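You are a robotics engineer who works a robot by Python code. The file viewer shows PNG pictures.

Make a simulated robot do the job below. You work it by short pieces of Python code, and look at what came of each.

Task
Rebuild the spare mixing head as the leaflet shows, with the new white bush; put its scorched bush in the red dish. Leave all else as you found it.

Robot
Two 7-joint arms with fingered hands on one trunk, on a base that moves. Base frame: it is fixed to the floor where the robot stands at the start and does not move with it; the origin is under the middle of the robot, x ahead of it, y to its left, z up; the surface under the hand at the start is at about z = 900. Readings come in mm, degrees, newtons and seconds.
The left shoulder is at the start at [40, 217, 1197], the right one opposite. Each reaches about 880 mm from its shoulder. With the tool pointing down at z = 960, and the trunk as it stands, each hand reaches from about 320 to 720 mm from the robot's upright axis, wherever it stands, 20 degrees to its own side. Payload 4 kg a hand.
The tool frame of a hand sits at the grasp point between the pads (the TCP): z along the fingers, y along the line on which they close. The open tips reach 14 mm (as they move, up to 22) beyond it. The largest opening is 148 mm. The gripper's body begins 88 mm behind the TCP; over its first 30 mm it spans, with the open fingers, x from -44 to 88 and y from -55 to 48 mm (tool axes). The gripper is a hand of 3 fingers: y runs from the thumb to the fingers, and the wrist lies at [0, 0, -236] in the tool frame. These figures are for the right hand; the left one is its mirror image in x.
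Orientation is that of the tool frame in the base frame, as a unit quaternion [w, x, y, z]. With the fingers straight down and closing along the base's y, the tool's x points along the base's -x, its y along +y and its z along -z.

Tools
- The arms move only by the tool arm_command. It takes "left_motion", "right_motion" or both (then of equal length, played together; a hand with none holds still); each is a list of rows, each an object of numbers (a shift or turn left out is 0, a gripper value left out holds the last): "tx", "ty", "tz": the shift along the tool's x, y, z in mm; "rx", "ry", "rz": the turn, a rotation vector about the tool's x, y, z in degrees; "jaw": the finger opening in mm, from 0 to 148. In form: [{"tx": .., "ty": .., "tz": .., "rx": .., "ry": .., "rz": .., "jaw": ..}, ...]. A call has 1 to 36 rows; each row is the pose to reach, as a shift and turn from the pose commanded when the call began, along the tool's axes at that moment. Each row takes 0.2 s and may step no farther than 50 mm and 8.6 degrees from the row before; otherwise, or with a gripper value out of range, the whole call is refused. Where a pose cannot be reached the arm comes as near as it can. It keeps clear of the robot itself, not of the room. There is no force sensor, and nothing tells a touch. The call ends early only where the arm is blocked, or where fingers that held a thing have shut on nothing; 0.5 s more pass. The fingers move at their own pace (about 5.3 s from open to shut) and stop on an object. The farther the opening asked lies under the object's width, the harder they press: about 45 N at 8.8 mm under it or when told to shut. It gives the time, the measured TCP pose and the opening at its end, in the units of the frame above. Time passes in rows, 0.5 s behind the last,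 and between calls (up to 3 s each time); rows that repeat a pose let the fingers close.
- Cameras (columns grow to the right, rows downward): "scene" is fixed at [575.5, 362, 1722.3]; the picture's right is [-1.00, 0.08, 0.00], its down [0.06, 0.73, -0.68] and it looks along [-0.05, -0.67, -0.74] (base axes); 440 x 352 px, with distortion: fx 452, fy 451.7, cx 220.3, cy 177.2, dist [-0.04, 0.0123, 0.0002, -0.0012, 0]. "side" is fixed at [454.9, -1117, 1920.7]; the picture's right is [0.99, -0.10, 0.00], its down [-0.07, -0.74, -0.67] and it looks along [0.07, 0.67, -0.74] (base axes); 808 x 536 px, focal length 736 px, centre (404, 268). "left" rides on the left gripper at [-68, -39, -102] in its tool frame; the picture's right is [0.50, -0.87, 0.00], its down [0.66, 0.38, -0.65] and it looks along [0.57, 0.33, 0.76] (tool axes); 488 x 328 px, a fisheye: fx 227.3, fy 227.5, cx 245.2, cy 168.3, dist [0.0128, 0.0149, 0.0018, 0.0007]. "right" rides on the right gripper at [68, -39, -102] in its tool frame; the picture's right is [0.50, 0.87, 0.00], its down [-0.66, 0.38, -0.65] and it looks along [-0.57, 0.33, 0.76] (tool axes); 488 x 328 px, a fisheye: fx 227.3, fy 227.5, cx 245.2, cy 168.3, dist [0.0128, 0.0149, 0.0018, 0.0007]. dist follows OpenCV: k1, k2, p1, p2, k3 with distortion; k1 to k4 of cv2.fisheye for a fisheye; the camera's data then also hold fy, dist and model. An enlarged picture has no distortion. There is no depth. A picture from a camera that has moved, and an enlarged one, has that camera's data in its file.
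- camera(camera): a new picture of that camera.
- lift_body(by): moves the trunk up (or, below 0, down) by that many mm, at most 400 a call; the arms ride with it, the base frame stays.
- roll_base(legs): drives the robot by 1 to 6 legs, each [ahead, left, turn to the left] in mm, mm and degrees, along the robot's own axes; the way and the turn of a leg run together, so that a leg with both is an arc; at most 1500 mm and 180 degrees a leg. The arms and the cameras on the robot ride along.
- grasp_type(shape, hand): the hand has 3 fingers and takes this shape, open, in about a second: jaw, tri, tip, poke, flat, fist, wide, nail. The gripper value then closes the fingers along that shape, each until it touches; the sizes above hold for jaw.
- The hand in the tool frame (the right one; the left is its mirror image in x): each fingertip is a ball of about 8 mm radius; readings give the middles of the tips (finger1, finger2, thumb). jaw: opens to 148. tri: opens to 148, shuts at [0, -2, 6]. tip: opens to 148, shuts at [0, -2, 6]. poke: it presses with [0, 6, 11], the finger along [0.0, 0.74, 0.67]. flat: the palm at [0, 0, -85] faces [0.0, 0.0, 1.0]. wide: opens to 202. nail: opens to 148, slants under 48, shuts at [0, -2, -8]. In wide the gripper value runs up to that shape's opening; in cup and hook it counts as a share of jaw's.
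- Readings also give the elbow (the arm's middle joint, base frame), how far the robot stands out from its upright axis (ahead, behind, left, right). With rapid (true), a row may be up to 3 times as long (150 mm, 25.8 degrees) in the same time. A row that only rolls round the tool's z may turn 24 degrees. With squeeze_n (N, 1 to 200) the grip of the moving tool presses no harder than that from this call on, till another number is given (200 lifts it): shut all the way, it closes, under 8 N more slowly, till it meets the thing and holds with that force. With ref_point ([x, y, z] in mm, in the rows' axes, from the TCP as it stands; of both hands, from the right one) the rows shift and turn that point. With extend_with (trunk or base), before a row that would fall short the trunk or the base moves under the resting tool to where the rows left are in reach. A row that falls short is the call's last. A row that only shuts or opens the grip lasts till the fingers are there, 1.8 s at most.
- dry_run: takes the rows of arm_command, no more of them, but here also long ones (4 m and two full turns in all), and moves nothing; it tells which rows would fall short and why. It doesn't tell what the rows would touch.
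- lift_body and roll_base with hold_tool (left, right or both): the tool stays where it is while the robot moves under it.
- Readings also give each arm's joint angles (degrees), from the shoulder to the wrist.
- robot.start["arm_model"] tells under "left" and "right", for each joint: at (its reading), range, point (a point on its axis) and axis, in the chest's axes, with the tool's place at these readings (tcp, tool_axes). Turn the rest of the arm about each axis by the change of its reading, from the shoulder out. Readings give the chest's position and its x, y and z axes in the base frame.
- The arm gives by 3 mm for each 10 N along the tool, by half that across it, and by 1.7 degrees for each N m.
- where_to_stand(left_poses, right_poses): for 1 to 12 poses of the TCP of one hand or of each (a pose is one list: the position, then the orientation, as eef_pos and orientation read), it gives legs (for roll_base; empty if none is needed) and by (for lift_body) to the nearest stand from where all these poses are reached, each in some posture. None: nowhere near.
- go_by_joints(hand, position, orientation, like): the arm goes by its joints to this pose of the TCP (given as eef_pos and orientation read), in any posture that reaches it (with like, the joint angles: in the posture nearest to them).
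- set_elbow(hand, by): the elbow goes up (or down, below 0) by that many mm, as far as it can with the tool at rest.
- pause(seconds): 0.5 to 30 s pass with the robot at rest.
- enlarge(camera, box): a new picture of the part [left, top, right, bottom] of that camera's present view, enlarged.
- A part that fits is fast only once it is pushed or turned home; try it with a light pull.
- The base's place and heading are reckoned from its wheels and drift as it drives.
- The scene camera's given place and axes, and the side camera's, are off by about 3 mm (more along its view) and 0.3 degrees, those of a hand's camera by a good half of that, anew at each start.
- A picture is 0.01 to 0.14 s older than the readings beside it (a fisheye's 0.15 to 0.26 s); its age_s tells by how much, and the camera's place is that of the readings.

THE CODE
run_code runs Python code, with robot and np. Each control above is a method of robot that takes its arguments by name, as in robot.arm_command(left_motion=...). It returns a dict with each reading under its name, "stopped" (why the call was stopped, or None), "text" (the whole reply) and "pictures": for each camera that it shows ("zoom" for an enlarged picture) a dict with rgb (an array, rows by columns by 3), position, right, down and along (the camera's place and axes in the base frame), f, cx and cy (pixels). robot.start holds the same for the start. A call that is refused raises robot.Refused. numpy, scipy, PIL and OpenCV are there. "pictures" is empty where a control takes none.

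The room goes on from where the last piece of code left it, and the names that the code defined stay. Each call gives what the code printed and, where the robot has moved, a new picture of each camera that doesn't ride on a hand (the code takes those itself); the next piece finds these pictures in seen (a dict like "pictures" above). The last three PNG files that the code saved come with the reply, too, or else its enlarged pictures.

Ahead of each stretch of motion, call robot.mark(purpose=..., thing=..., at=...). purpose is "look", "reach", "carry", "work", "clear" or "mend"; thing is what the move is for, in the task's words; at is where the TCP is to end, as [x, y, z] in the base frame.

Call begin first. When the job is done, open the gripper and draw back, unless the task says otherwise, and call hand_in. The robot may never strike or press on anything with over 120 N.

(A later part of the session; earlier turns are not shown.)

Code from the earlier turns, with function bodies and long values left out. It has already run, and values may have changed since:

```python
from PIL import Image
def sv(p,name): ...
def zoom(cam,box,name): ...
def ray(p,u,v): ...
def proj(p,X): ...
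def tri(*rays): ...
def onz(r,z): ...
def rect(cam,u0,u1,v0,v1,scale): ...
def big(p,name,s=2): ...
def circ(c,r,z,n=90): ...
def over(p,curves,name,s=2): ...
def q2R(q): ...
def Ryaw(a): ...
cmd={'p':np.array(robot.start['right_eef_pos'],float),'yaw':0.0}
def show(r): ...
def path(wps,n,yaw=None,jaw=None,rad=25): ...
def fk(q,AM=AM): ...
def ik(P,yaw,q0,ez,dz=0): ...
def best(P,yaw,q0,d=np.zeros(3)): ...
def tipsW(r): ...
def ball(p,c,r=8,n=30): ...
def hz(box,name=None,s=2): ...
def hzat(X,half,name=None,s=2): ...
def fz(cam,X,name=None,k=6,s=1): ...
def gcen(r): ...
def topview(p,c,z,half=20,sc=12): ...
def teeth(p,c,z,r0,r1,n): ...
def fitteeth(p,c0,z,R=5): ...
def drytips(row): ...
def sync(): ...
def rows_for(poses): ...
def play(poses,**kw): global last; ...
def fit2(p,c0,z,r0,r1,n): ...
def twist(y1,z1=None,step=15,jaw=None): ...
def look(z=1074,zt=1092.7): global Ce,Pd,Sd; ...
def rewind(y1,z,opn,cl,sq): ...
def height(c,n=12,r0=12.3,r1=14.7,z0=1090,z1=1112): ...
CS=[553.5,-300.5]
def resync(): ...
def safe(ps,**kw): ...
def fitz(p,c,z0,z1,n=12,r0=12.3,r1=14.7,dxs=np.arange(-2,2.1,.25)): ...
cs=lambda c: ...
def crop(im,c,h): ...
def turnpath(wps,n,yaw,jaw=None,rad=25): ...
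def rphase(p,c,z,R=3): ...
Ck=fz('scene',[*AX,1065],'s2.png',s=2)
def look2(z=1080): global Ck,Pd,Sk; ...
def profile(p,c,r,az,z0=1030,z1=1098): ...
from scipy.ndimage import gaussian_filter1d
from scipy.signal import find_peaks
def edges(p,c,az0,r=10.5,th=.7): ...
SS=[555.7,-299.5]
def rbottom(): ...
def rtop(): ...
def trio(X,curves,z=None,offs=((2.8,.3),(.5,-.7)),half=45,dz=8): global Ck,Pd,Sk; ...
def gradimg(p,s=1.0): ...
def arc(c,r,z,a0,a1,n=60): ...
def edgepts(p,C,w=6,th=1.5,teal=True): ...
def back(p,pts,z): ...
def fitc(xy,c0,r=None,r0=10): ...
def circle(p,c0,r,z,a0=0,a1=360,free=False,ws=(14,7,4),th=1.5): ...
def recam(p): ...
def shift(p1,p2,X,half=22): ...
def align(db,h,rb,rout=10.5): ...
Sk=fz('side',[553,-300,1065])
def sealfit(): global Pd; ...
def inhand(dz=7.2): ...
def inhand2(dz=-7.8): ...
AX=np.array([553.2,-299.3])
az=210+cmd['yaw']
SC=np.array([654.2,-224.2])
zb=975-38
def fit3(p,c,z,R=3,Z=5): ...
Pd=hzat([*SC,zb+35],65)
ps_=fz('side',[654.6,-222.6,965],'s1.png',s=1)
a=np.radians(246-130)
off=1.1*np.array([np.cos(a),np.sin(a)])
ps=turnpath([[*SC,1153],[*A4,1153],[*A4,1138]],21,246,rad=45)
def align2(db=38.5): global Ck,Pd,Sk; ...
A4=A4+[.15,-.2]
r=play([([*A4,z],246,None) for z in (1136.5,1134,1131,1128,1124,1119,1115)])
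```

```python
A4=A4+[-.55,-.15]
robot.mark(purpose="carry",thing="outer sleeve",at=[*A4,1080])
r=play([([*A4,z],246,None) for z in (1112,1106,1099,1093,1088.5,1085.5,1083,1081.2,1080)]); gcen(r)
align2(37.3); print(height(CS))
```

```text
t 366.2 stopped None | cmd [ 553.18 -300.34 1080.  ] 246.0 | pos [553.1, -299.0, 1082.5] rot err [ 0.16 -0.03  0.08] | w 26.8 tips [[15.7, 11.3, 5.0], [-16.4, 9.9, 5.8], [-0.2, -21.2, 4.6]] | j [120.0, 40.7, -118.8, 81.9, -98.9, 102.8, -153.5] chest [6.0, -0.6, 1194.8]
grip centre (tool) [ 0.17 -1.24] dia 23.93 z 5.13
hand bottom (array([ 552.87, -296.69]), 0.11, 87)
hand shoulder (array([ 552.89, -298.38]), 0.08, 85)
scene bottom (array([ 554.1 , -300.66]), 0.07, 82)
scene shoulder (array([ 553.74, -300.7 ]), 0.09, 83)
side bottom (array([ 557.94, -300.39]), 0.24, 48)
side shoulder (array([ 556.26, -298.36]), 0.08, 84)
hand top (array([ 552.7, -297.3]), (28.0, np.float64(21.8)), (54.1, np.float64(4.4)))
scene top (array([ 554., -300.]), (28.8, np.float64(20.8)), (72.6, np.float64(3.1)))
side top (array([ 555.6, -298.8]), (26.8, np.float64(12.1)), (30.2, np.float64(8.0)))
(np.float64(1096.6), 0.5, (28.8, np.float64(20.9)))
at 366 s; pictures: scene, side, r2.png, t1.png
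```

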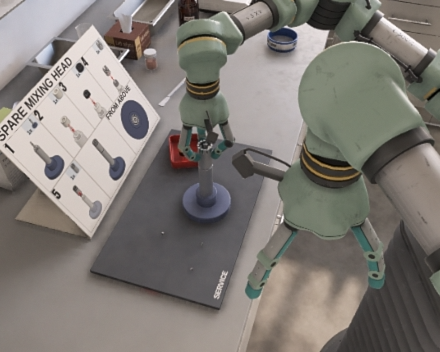

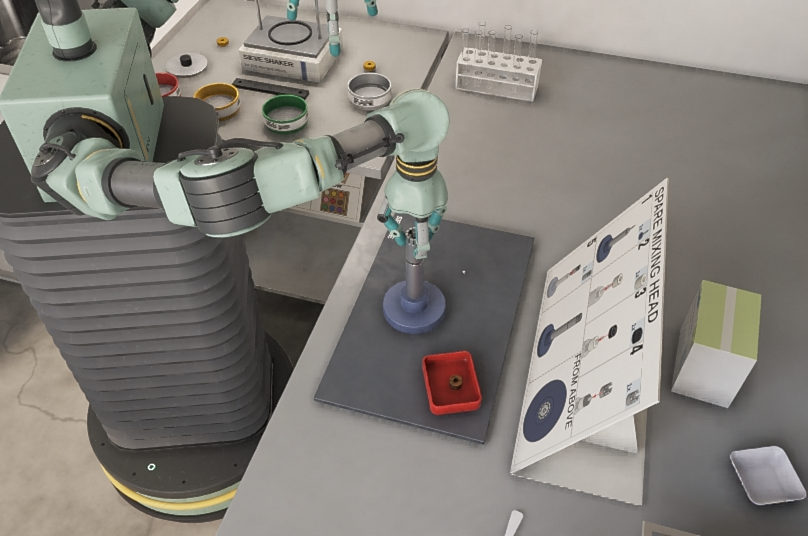

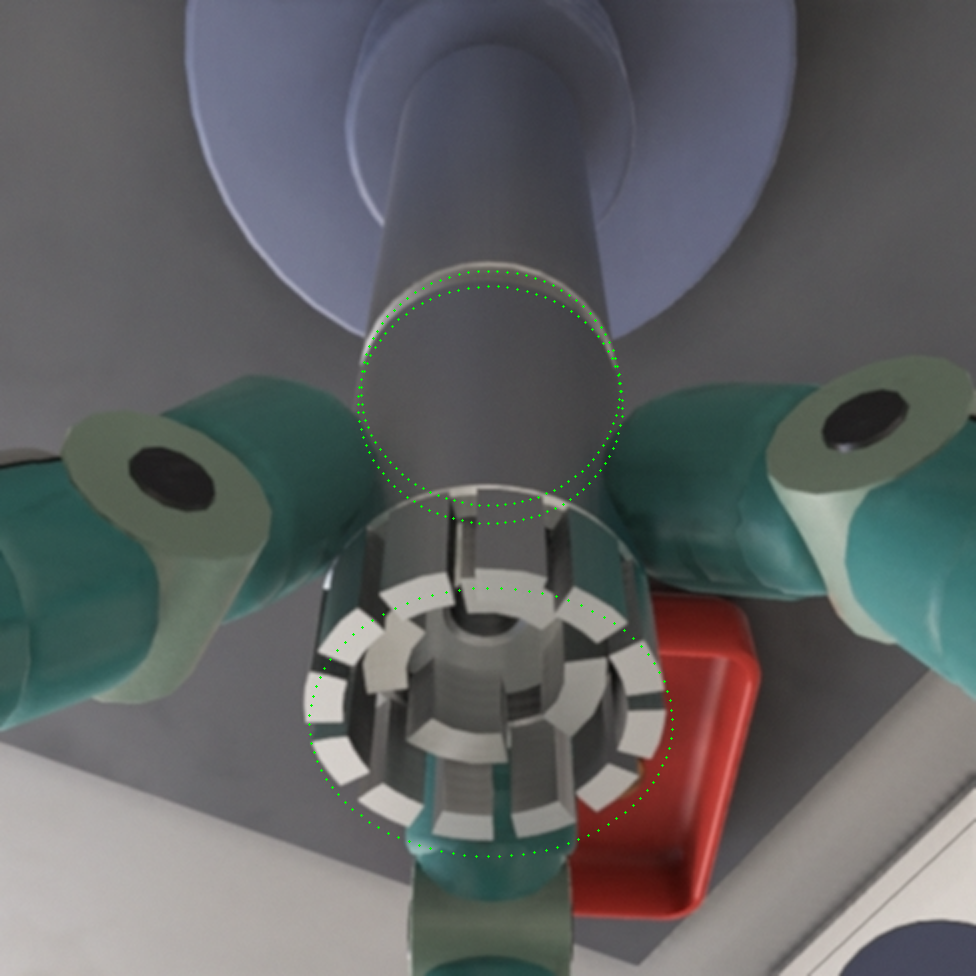

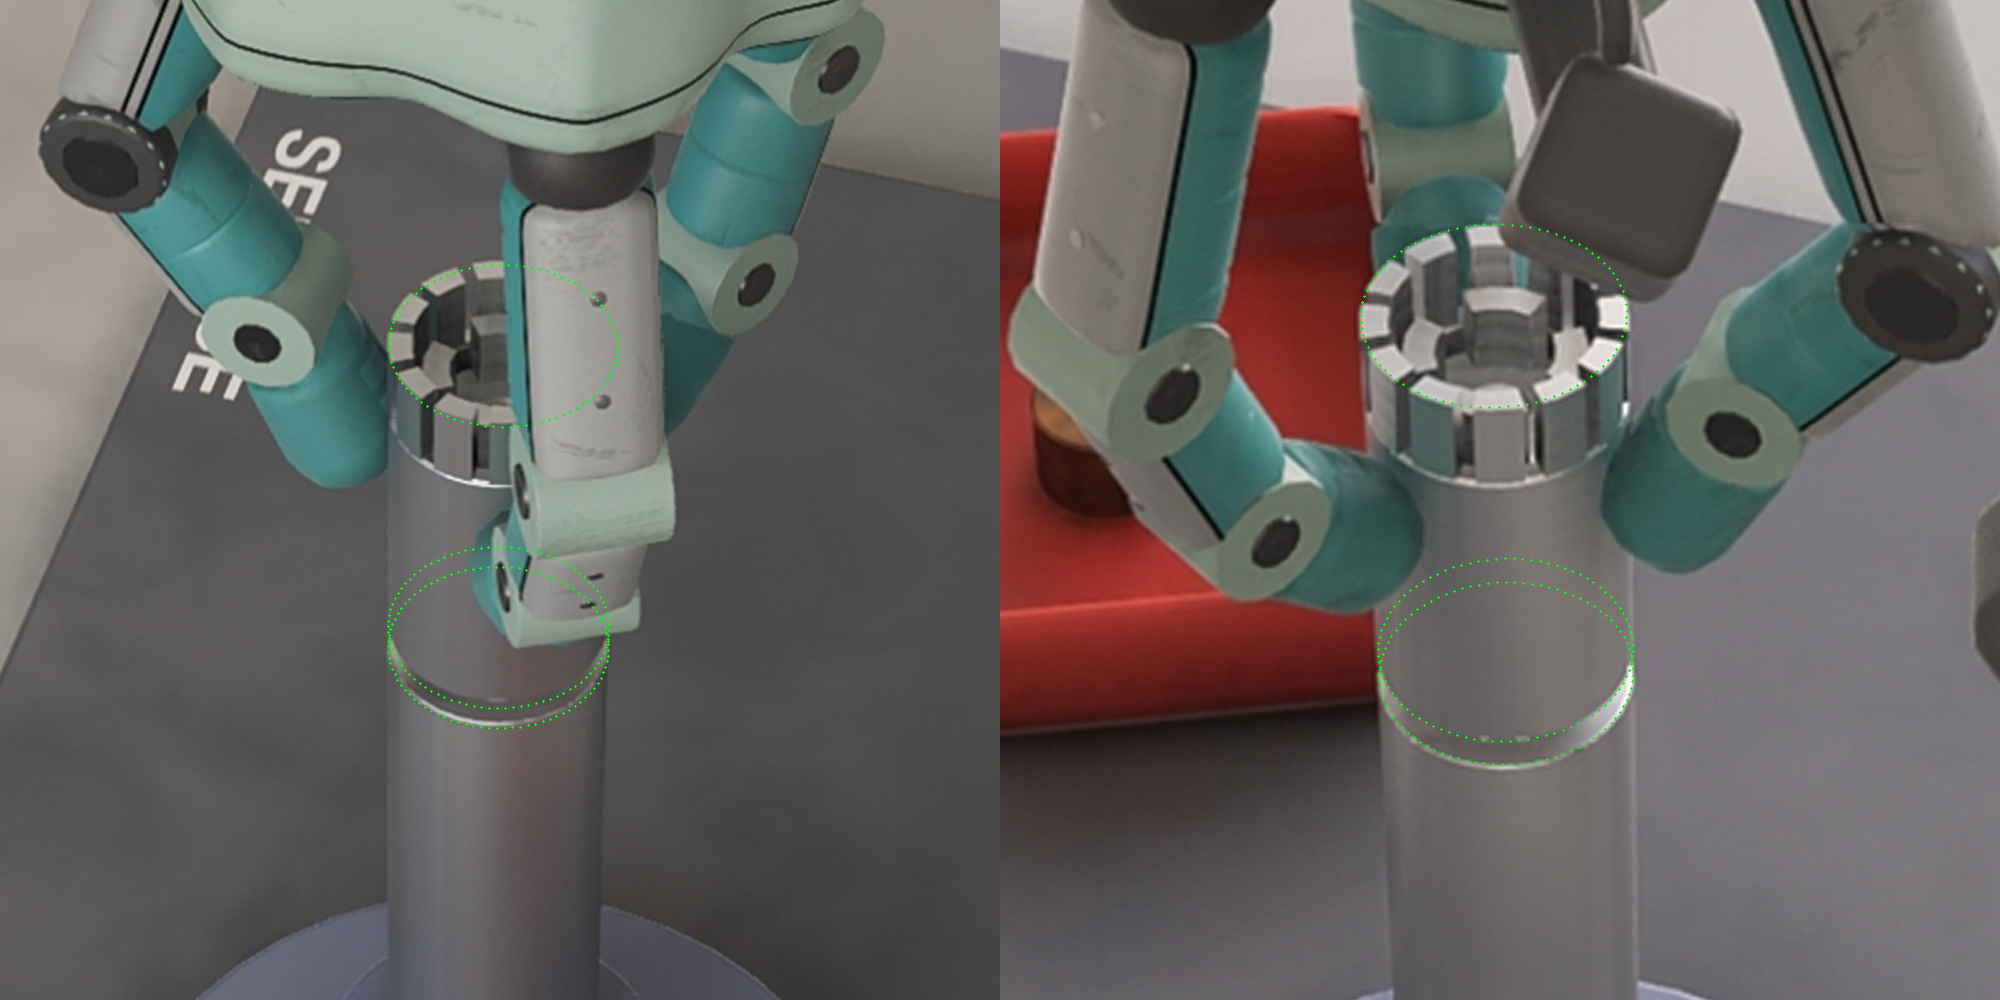

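```python
AX=np.array([553.1,-299.2])
robot.mark(purpose="work",thing="outer sleeve",at=[*AX,1076.0])
o0=A4-AX; print(o0)
ps=[]
for p,y,j in twist(-74,1079.3,18):
    a=np.radians(y-246); k=1-.5*(246-y)/320
    o=k*np.array([o0[0]*np.cos(a)-o0[1]*np.sin(a),o0[0]*np.sin(a)+o0[1]*np.cos(a)])
    ps.append(([p[0]+o[0],p[1]+o[1],p[2]],y,j))
try:
    r=play(ps)
except robot.Refused as e:
    print('refused',e); raise
gcen(r)
def seam():
    global Sk,Ck
    out=[]
    for p,c,az in ((Sk,[556.1,-299.3],263),(Ck,[554,-300.5],97)):
        zs,g=profile(p,c,15,az+np.arange(-20,21,2),1034,1047); d=gaussian_filter1d(g.mean(1),2,order=1)
        i,_=find_peaks(abs(d),height=.7); out.append([(round(float(zs[k]),1),int(round(d[k]*10))) for k in i])
    print('  seam side',out[0]); print('  seam scene',out[1])
look2(1085); seam(); print(fitteeth(Pd,AX,1095.8),fitteeth(Sk,np.array([556.1,-299.3]),1095.8,R=3))
```

```text
[ 0.08 -1.14]
t 370.6 stopped None | cmd [ 553.5  -299.61 1079.3 ] -74.0 | pos [554.3, -299.1, 1080.5] rot err [ 0.11 -0.23 -0.31] | w 27.9 tips [[15.7, 11.3, 5.0], [-17.2, 10.1, 4.8], [-0.2, -19.9, 5.7]] | j [107.1, 43.6, -95.9, 82.0, -119.7, 120.1, 161.8] chest [6.2, -0.8, 1195.6]
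grip centre (tool) [-0.35 -0.17] dia 23.46 z 5.17
  seam side [(1038.4, -7), (1039.3, 146), (1040.0, -185), (1040.8, 10), (1043.5, 32)]
  seam scene [(1037.9, 72), (1038.7, -87), (1040.2, -9), (1042.1, 31)]
(array([ 551.6, -298.2]), (9.4, np.float64(16.3)), (3.0, np.float64(3.4))) (array([ 556.1, -298.8]), (9.0, np.float64(17.5)), (74.3, np.float64(1.1)))
at 371 s; pictures: scene, side, r2.png, t1.png
```

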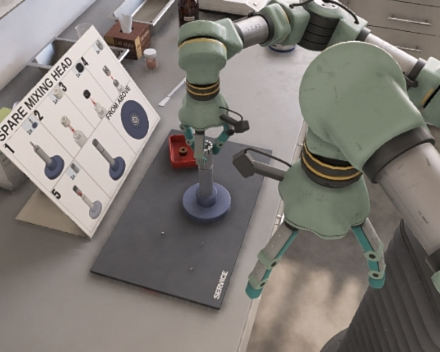

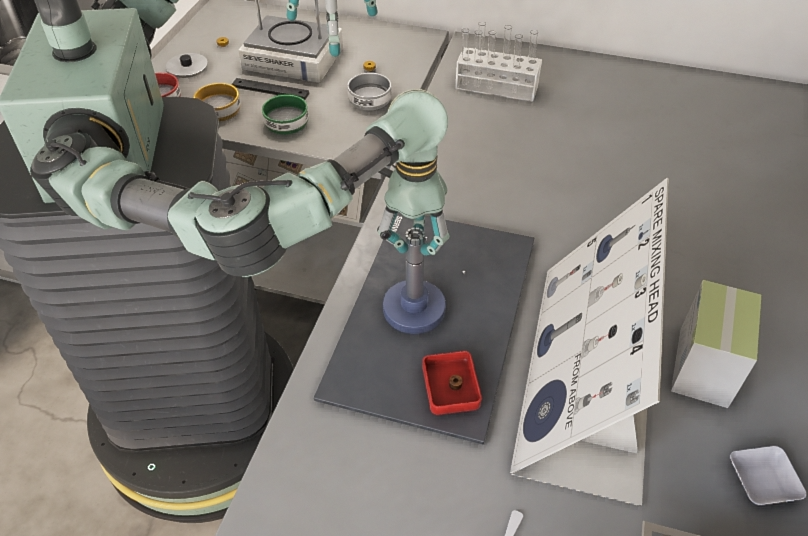

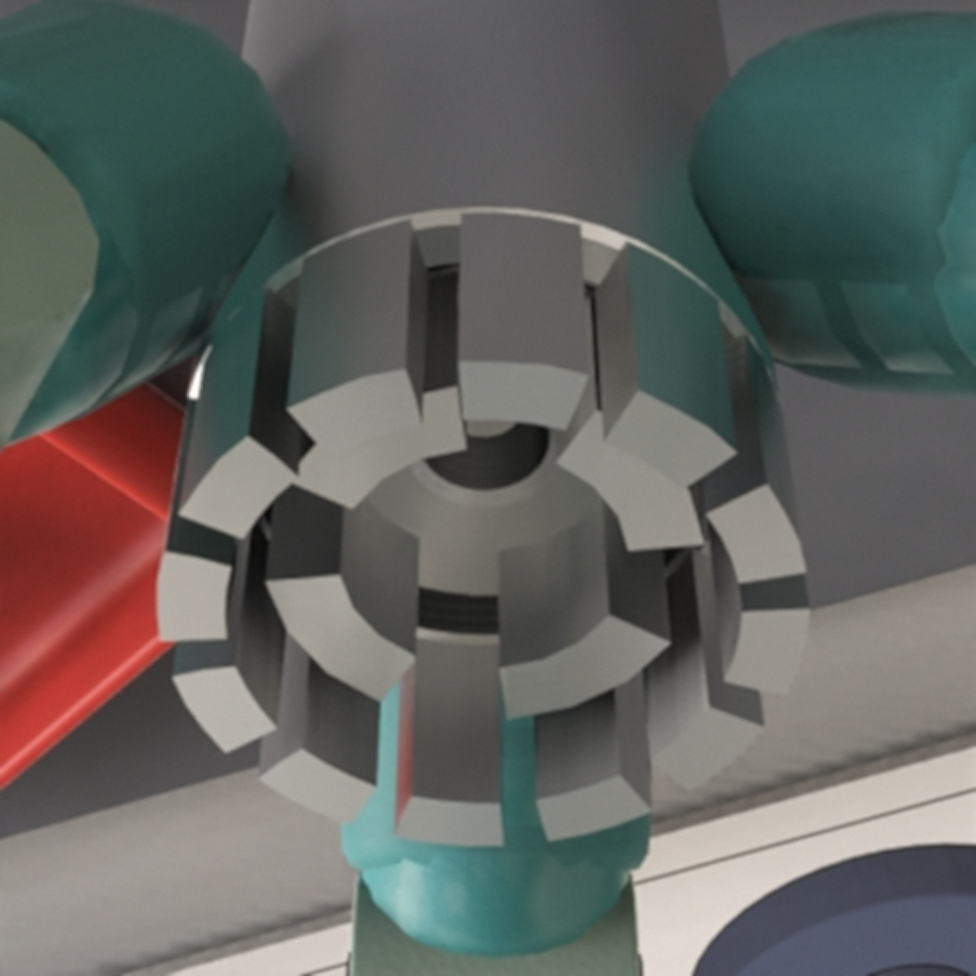

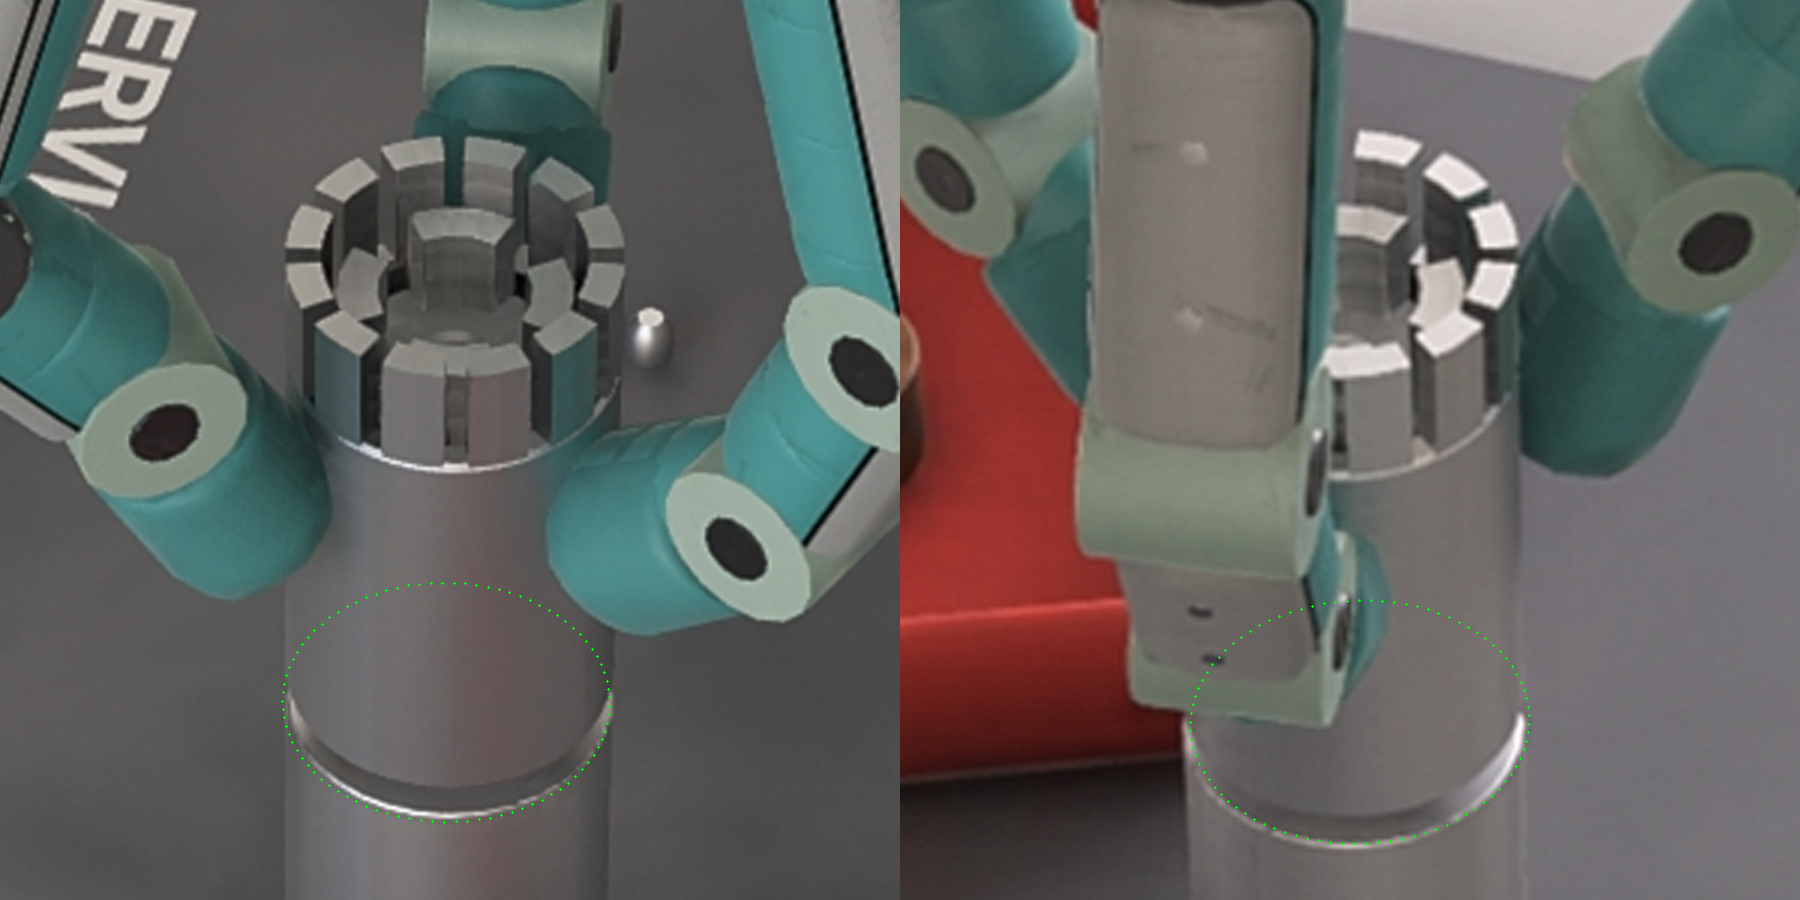

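```python
robot.mark(purpose="work",thing="outer sleeve",at=[*AX,1076.0])
SS2=np.array([556.1,-299.3])
for z in (1079.3,1078.4):
    r=rewind(252,z,41,18,12); c=gcen(r)
    look2(1085); print('  before',height(CS),fitteeth(Pd,AX,z+16.5)); seam()
    assert np.linalg.norm(c)<2.8 and r['right_grip_width']>23
    r=play(twist(-70,z-1.1,18)); c=gcen(r)
    look2(1085); print('  after',fitteeth(Pd,AX,z+15.6),fitteeth(Sk,SS2,z+15.6,R=3)); seam()
    assert np.linalg.norm(c)<2.8 and r['right_grip_width']>23
```

```text
t 376.6 stopped None | cmd [ 553.1 -299.2 1079.3] 252.0 | pos [552.7, -298.4, 1080.2] rot err [0.09 0.07 0.02] | w 26.6 tips [[17.3, 9.6, 5.3], [-17.6, 10.8, 5.0], [-0.2, -19.9, 5.7]] | j [119.8, 40.5, -118.8, 82.0, -98.9, 102.8, -159.2] chest [6.3, -0.4, 1195.6]
grip centre (tool) [-0.49  0.21] dia 24.23 z 5.33
  before (np.float64(1095.6), 0.5, (9.3, np.float64(26.7))) (array([ 553.1, -299.2]), (9.0, np.float64(21.7)), (75.8, np.float64(3.3)))
  seam side [(1038.4, -8), (1039.2, 145), (1040.0, -184), (1040.8, 11), (1043.4, 29)]
  seam scene [(1037.9, 71), (1038.7, -84), (1040.2, -9), (1042.1, 31)]
t 381.1 stopped None | cmd [ 553.1 -299.2 1078.2] -70.0 | pos [552.3, -297.7, 1077.7] rot err [0.23 0.12 0.2 ] | w 26.2 tips [[15.5, 9.7, 5.1], [-18.6, 10.0, 5.6], [-0.9, -20.6, 6.1]] | j [107.3, 43.4, -96.7, 81.8, -118.8, 119.5, 157.7] chest [5.8, -0.5, 1196.0]
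grip centre (tool) [-1.64 -0.61] dia 24.01 z 5.6
  after (array([ 552.6, -299.7]), (16.5, np.float64(16.2)), (83.2, np.float64(4.6))) (array([ 556.1, -298.8]), (16.7, np.float64(17.0)), (81.8, np.float64(5.0)))
  seam side [(1039.3, 146), (1040.0, -188), (1041.6, -10), (1042.6, 44)]
  seam scene [(1037.8, 66), (1038.6, -94), (1040.2, -14), (1041.2, 39)]
t 386.6 stopped None | cmd [ 553.1 -299.2 1078.4] 252.0 | pos [552.4, -299.6, 1077.2] rot err [-0.07  0.09  0.18] | w 26.2 tips [[17.8, 11.4, 4.9], [-17.0, 9.7, 4.9], [-0.4, -19.9, 5.0]] | j [119.7, 40.6, -118.9, 82.3, -99.0, 102.5, -158.9] chest [6.3, -0.9, 1195.9]
grip centre (tool) [0.9  0.28] dia 24.45 z 4.93
  before (np.float64(1094.6), 0.5, (17.0, np.float64(26.2))) (array([ 553.6, -299.2]), (16.7, np.float64(22.8)), (75.7, np.float64(5.2)))
  seam side [(1038.5, -7), (1039.3, 143), (1040.0, -185), (1041.6, -9), (1042.6, 42)]
  seam scene [(1037.8, 71), (1038.6, -99), (1040.1, -15), (1041.2, 45)]
t 391.0 stopped None | cmd [ 553.1 -299.2 1077.3] -70.0 | pos [552.2, -300.7, 1077.5] rot err [-0.03  0.16 -0.05] | w 26.0 tips [[17.8, 10.4, 5.3], [-17.0, 9.7, 4.9], [0.6, -20.7, 5.5]] | j [107.7, 43.5, -97.2, 82.3, -118.7, 119.2, 158.4] chest [5.1, -0.7, 1194.8]
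grip centre (tool) [ 0.61 -0.4 ] dia 24.6 z 5.23
  after (array([ 553.1, -298.7]), (25.1, np.float64(17.7)), (80.9, np.float64(11.8))) (array([ 556.1, -298.8]), (25.0, np.float64(17.8)), (82.1, np.float64(9.1)))
  seam side [(1039.3, 145), (1040.0, -197), (1041.7, 51)]
  seam scene [(1037.8, 70), (1038.6, -106), (1040.4, 35)]
at 391 s; pictures: scene, side, r2.png, t1.png
```

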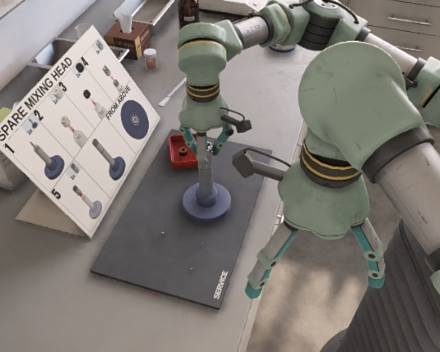

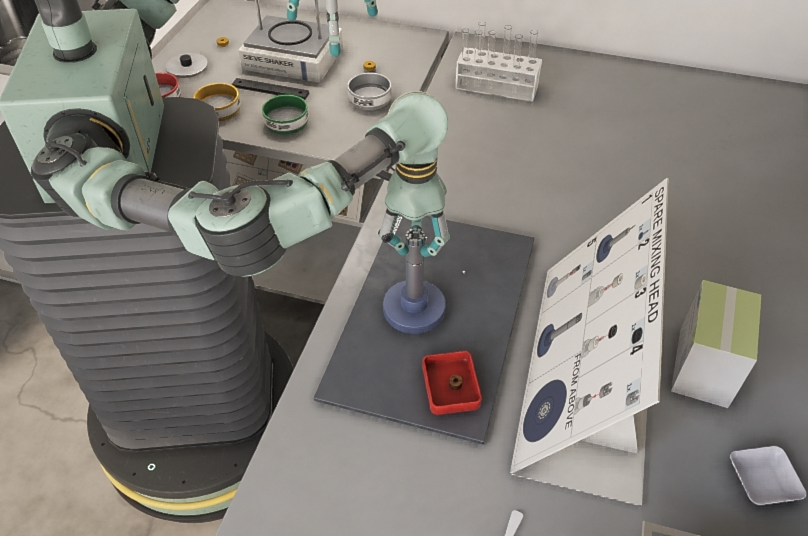

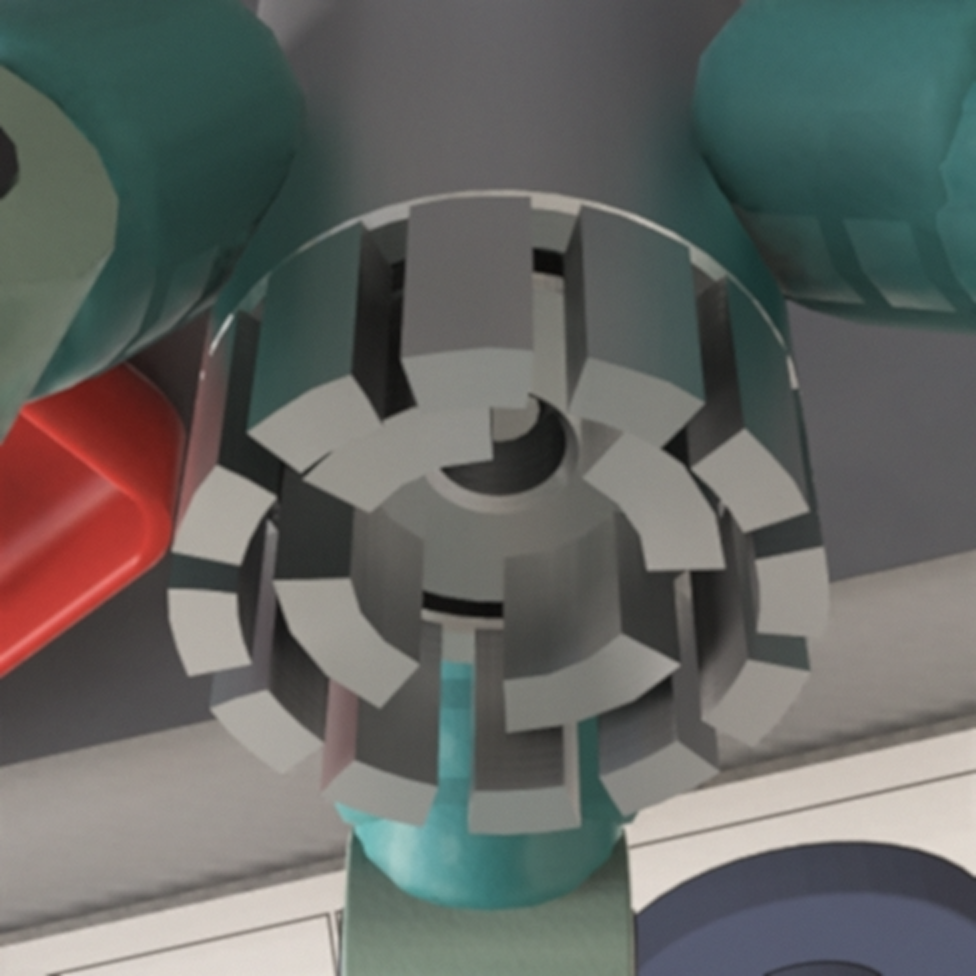

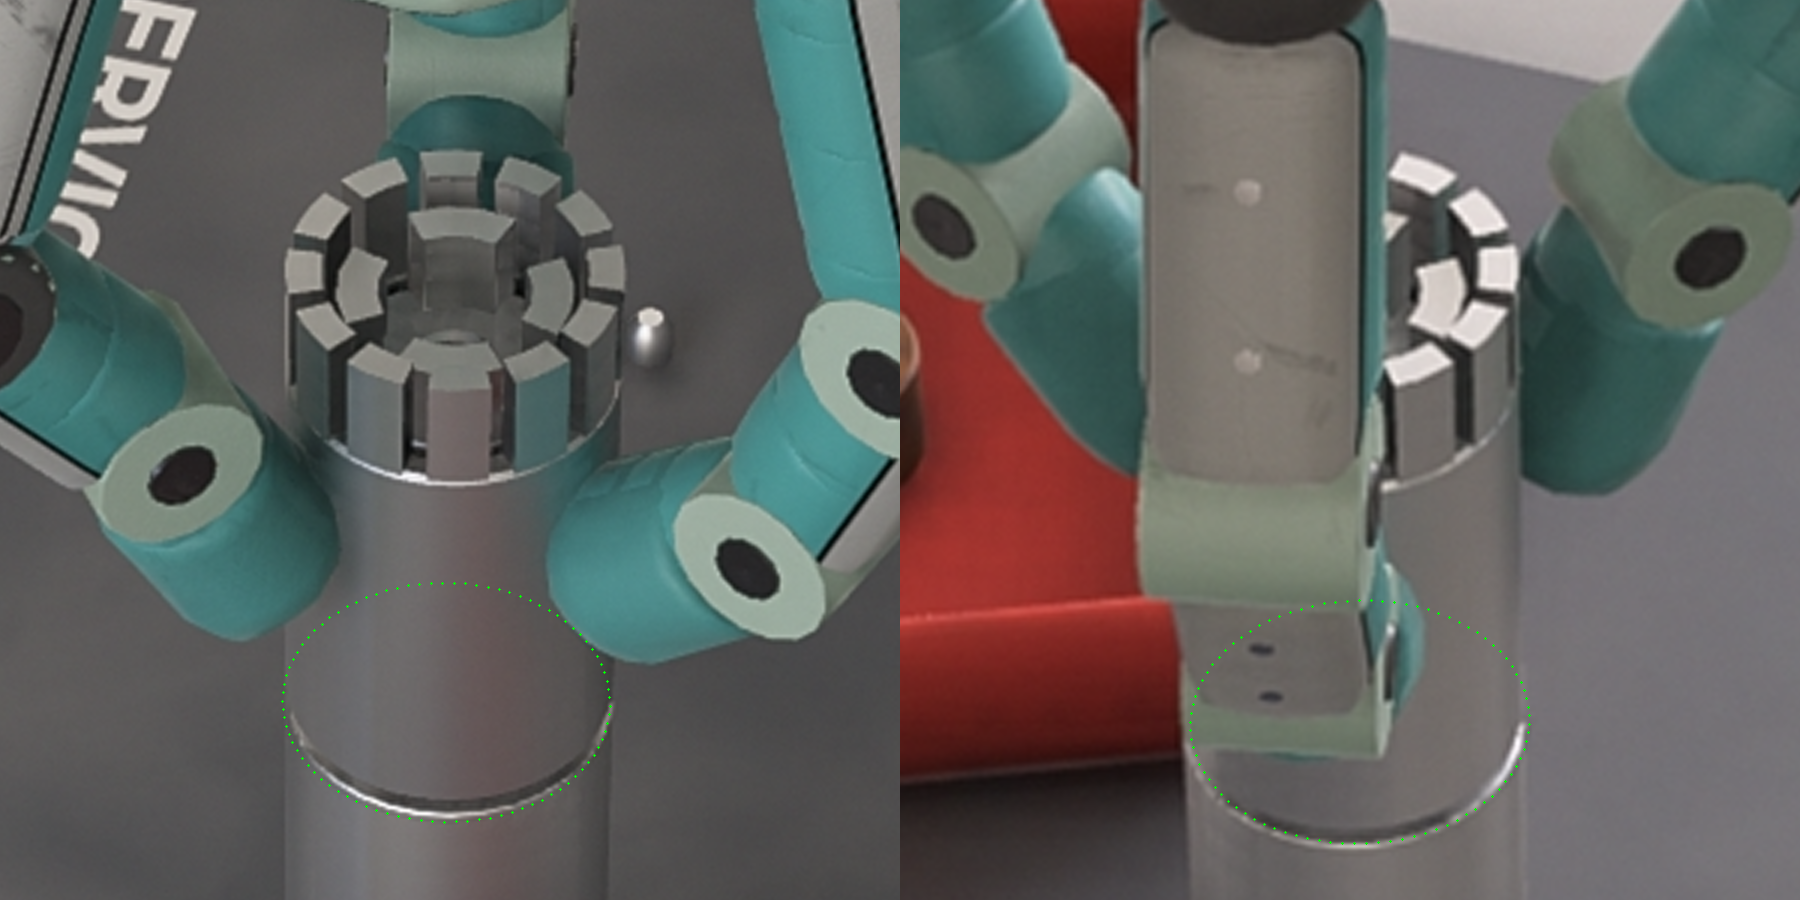

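```python
robot.mark(purpose="work",thing="outer sleeve",at=[*AX,1076.0])
z=1077.5
r=rewind(252,z,41,18,12); c=gcen(r)
look2(1085); print('  before',height(CS),fitteeth(Pd,AX,z+16.5)); seam()
assert np.linalg.norm(c)<2.8 and r['right_grip_width']>23
r=play(twist(-70,z-1.1,18)); c=gcen(r)
look2(1085); print('  after',fitteeth(Pd,AX,z+15.6),fitteeth(Sk,SS2,z+15.6,R=3)); seam()
assert np.linalg.norm(c)<2.8 and r['right_grip_width']>23
z=1076.4
r=rewind(170,z,41,17,18); c=gcen(r)
look2(1085); print('  before',fitteeth(Pd,AX,1093.1),fitteeth(Sk,SS2,1093.1,R=3)); seam()
assert np.linalg.norm(c)<2.5 and r['right_grip_width']>23
r=play(twist(45,z-.4,15)); c=gcen(r)
look2(1085); print('  after',fitteeth(Pd,AX,1092.8),fitteeth(Sk,SS2,1092.8,R=3)); seam()
```

```text
t 396.7 stopped None | cmd [ 553.1 -299.2 1077.5] 252.0 | pos [552.2, -299.8, 1077.3] rot err [-0.07  0.09  0.02] | w 26.1 tips [[17.8, 10.4, 5.3], [-18.2, 10.0, 6.3], [0.6, -20.7, 5.5]] | j [119.8, 40.4, -119.1, 82.1, -98.8, 102.5, -159.0] chest [5.6, -1.5, 1195.2]
grip centre (tool) [-0.09 -0.01] dia 25.39 z 5.7
  before (np.float64(1093.6), 0.5, (25.3, np.float64(26.3))) (array([ 553.1, -299.2]), (25.0, np.float64(24.6)), (75.8, np.float64(12.8)))
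  seam side [(1038.5, -7), (1039.3, 143), (1040.0, -195), (1041.7, 51)]
  seam scene [(1036.9, -7), (1037.8, 76), (1038.6, -113), (1040.4, 37)]
t 401.1 stopped None | cmd [ 553.1 -299.2 1076.4] -70.0 | pos [553.5, -299.1, 1075.9] rot err [ 0.07  0.09 -0.05] | w 26.7 tips [[17.8, 10.4, 5.3], [-18.1, 10.3, 5.3], [-0.2, -19.9, 4.2]] | j [107.2, 43.6, -96.9, 82.1, -118.8, 118.9, 158.2] chest [6.0, -1.1, 1195.7]
grip centre (tool) [-0.12  0.55] dia 24.9 z 4.93
  after (array([ 553.1, -299.2]), (3.8, np.float64(16.1)), (82.3, np.float64(13.5))) (array([ 556.1, -298.8]), (3.9, np.float64(17.2)), (81.3, np.float64(13.1)))
  seam side [(1038.5, -7), (1039.3, 145), (1040.0, -173), (1040.9, 20)]
  seam scene [(1037.8, 75), (1038.6, -88), (1039.6, 14)]
t 406.2 stopped None | cmd [ 553.1 -299.2 1076.4] 170.0 | pos [552.6, -297.5, 1075.4] rot err [-0.21  0.25 -0.21] | w 28.2 tips [[17.1, 10.0, 4.4], [-17.6, 9.7, 5.2], [-0.2, -19.9, 4.2]] | j [117.7, 41.1, -115.6, 82.2, -102.0, 104.9, -77.1] chest [6.7, -1.8, 1194.7]
grip centre (tool) [-0.17  0.03] dia 23.87 z 4.6
  before (array([ 553.1, -299.7]), (3.5, np.float64(28.5)), (77.7, np.float64(21.0))) (array([ 556.1, -298.8]), (3.4, np.float64(16.9)), (81.3, np.float64(12.7)))
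  seam side [(1039.3, 143), (1040.0, -172), (1040.9, 19)]
  seam scene [(1037.9, 72), (1038.6, -87), (1039.6, 20)]
t 409.2 stopped None | cmd [ 553.1 -299.2 1076. ] 45.0 | pos [553.9, -298.6, 1075.1] rot err [ 0.04 -0.11 -0.08] | w 28.1 tips [[17.7, 10.1, 5.0], [-17.6, 9.7, 5.2], [-0.2, -19.9, 4.2]] | j [113.9, 42.5, -108.6, 82.4, -108.1, 109.7, 46.8] chest [7.2, -2.0, 1195.0]
grip centre (tool) [0.16 0.23] dia 24.26 z 4.8
  after (array([ 552.6, -299.7]), (29.0, np.float64(21.5)), (79.5, np.float64(15.9))) (array([ 556.1, -298.8]), (29.3, np.float64(10.7)), (74.5, np.float64(10.3)))
  seam side [(1038.5, -8), (1039.3, 144), (1040.1, -140)]
  seam scene [(1037.9, 79), (1038.7, -74), (1039.7, 8)]
at 409 s; pictures: scene, side, r2.png, t1.png
```

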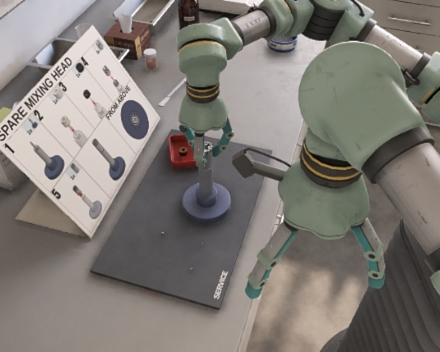

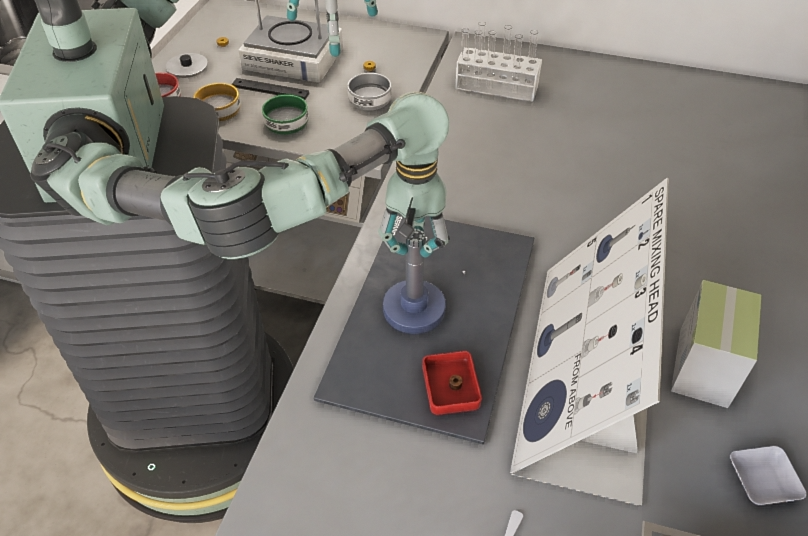

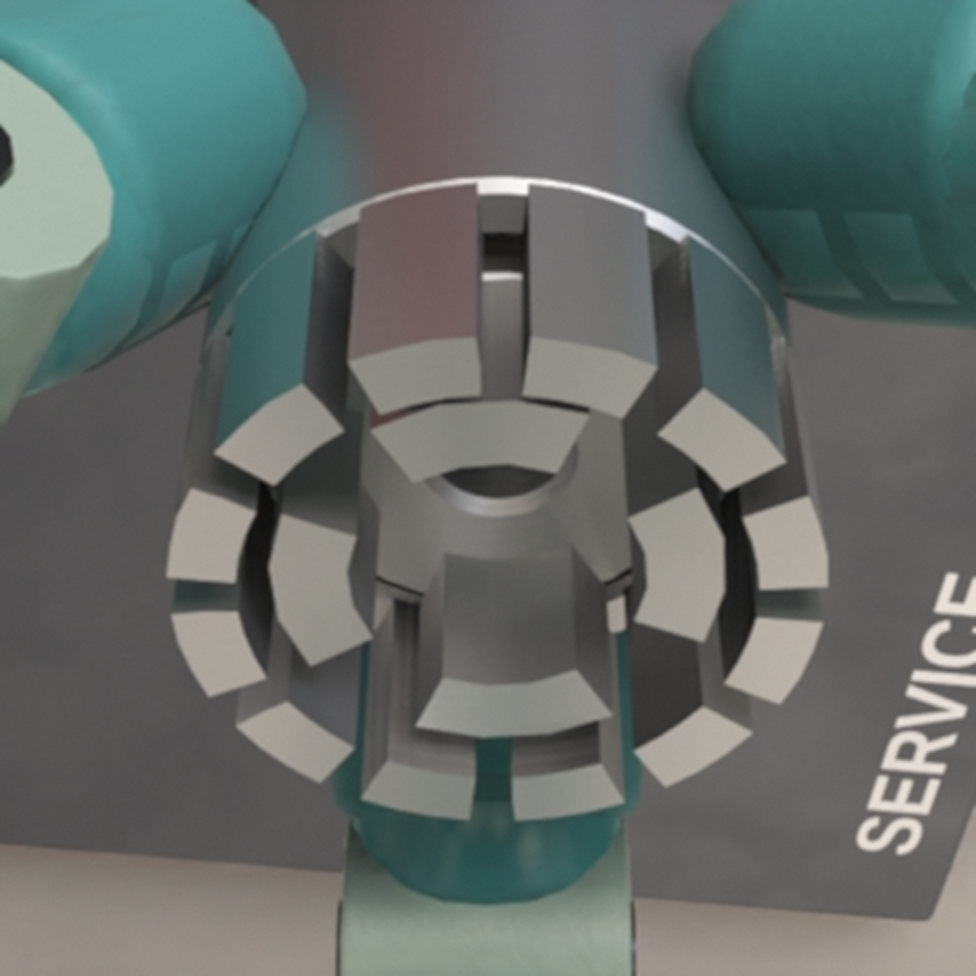

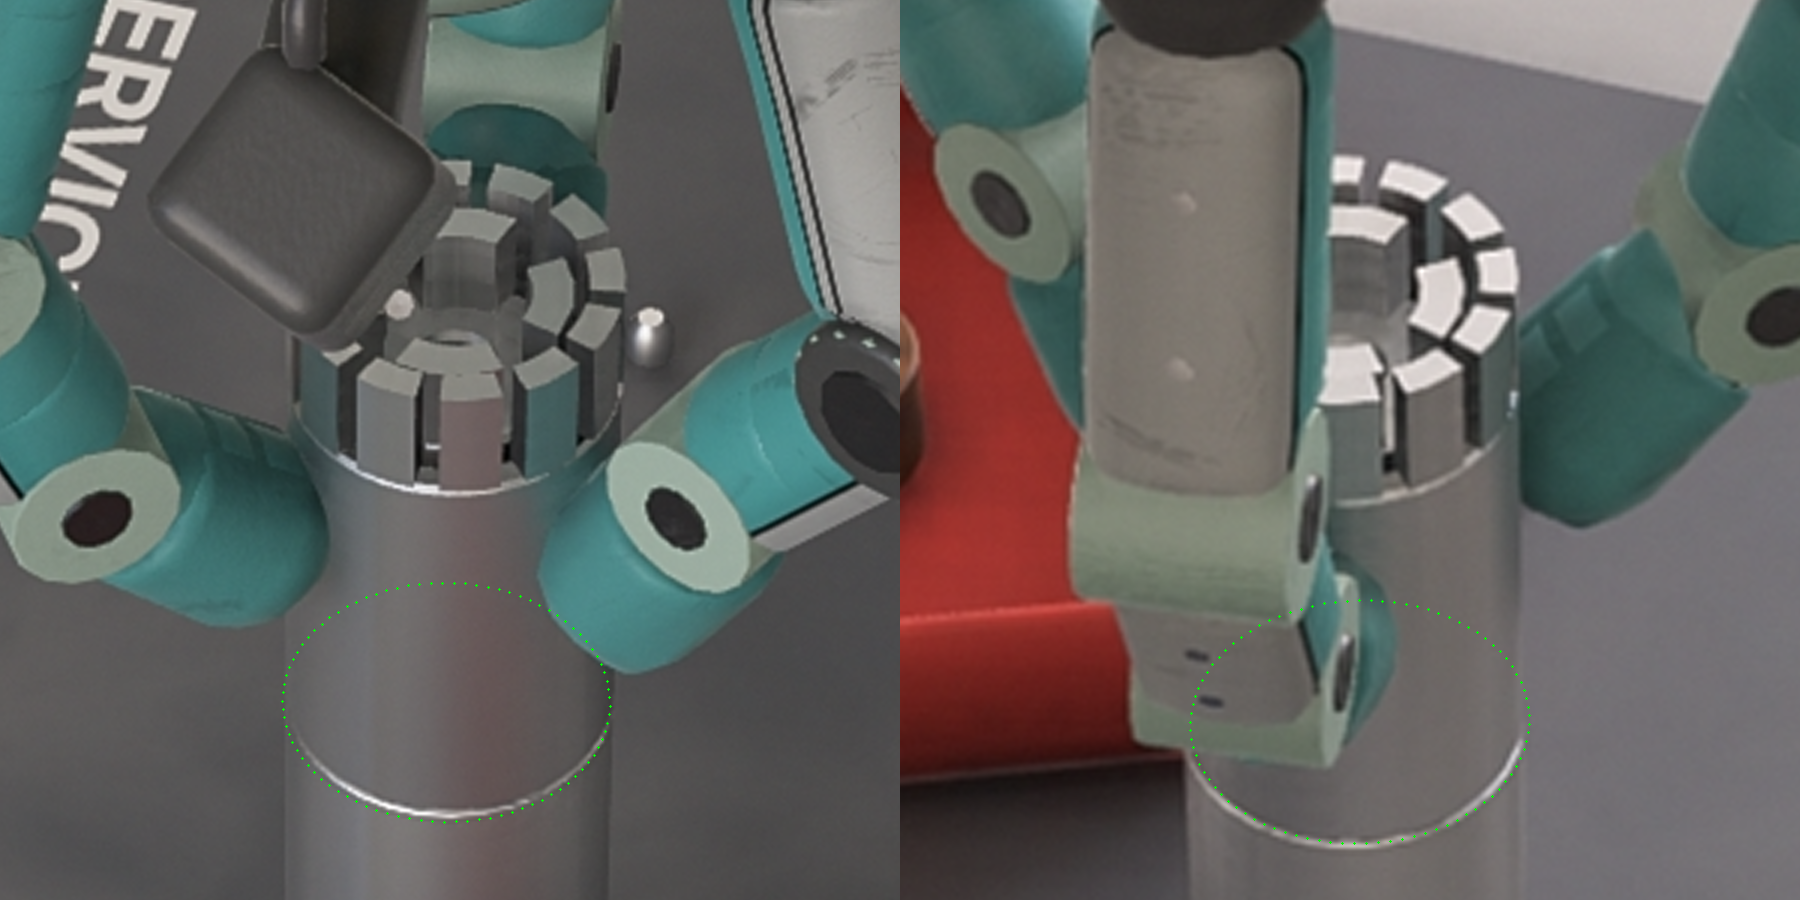

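```python
r=play(twist(20,1075.9,9)); c=gcen(r)
look2(1085); print('  after',fitteeth(Pd,AX,1092.7),fitteeth(Ck,np.array([554,-300.5]),1092.5,R=2)); seam()
assert np.linalg.norm(c)<2.0 and r['right_grip_width']>23
r=play(twist(-3,1075.8,8)); c=gcen(r)
look2(1085); print('  after',fitteeth(Pd,AX,1092.7),fitteeth(Ck,np.array([554,-300.5]),1092.5,R=2),height(CS)); seam()
```

```text
t 410.6 stopped None | cmd [ 553.1 -299.2 1075.9] 20.0 | pos [553.6, -298.6, 1075.0] rot err [0.34 0.06 0.15] | w 28.0 tips [[18.7, 7.6, 4.6], [-15.8, 11.0, 5.7], [-0.2, -19.9, 4.2]] | j [112.7, 42.9, -106.4, 82.5, -109.9, 111.3, 71.1] chest [7.2, -0.6, 1196.3]
grip centre (tool) [ 0.52 -0.15] dia 23.53 z 4.83
  after (array([ 552.6, -299.7]), (14.9, np.float64(19.0)), (80.0, np.float64(17.5))) (array([ 554., -300.]), (15.6, np.float64(27.3)), (80.4, np.float64(33.7)))
  seam side [(1038.5, -8), (1039.3, 148), (1040.1, -159), (1041.0, 7)]
  seam scene [(1037.0, -8), (1037.9, 82), (1038.8, -77), (1039.7, 8)]
t 412.1 stopped None | cmd [ 553.1 -299.2 1075.8] -3.0 | pos [553.3, -300.3, 1075.6] rot err [0.   0.   0.48] | w 28.2 tips [[18.7, 7.6, 4.6], [-17.6, 9.3, 4.4], [0.6, -18.7, 5.5]] | j [111.6, 43.0, -104.5, 82.4, -111.9, 113.0, 93.1] chest [7.1, -1.0, 1196.3]
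grip centre (tool) [0.2  0.95] dia 23.32 z 4.83
  after (array([ 552.1, -298.7]), (0.3, np.float64(19.0)), (80.2, np.float64(18.7))) (array([ 554., -300.]), (1.5, np.float64(26.2)), (80.7, np.float64(26.4))) (np.float64(1092.4), 0.5, (1.4, np.float64(27.6)))
  seam side [(1038.5, -8), (1039.3, 145), (1040.1, -164), (1040.9, 11)]
  seam scene [(1037.0, -8), (1037.9, 86), (1038.8, -78)]
at 412 s; pictures: scene, side, r2.png, t1.png
```

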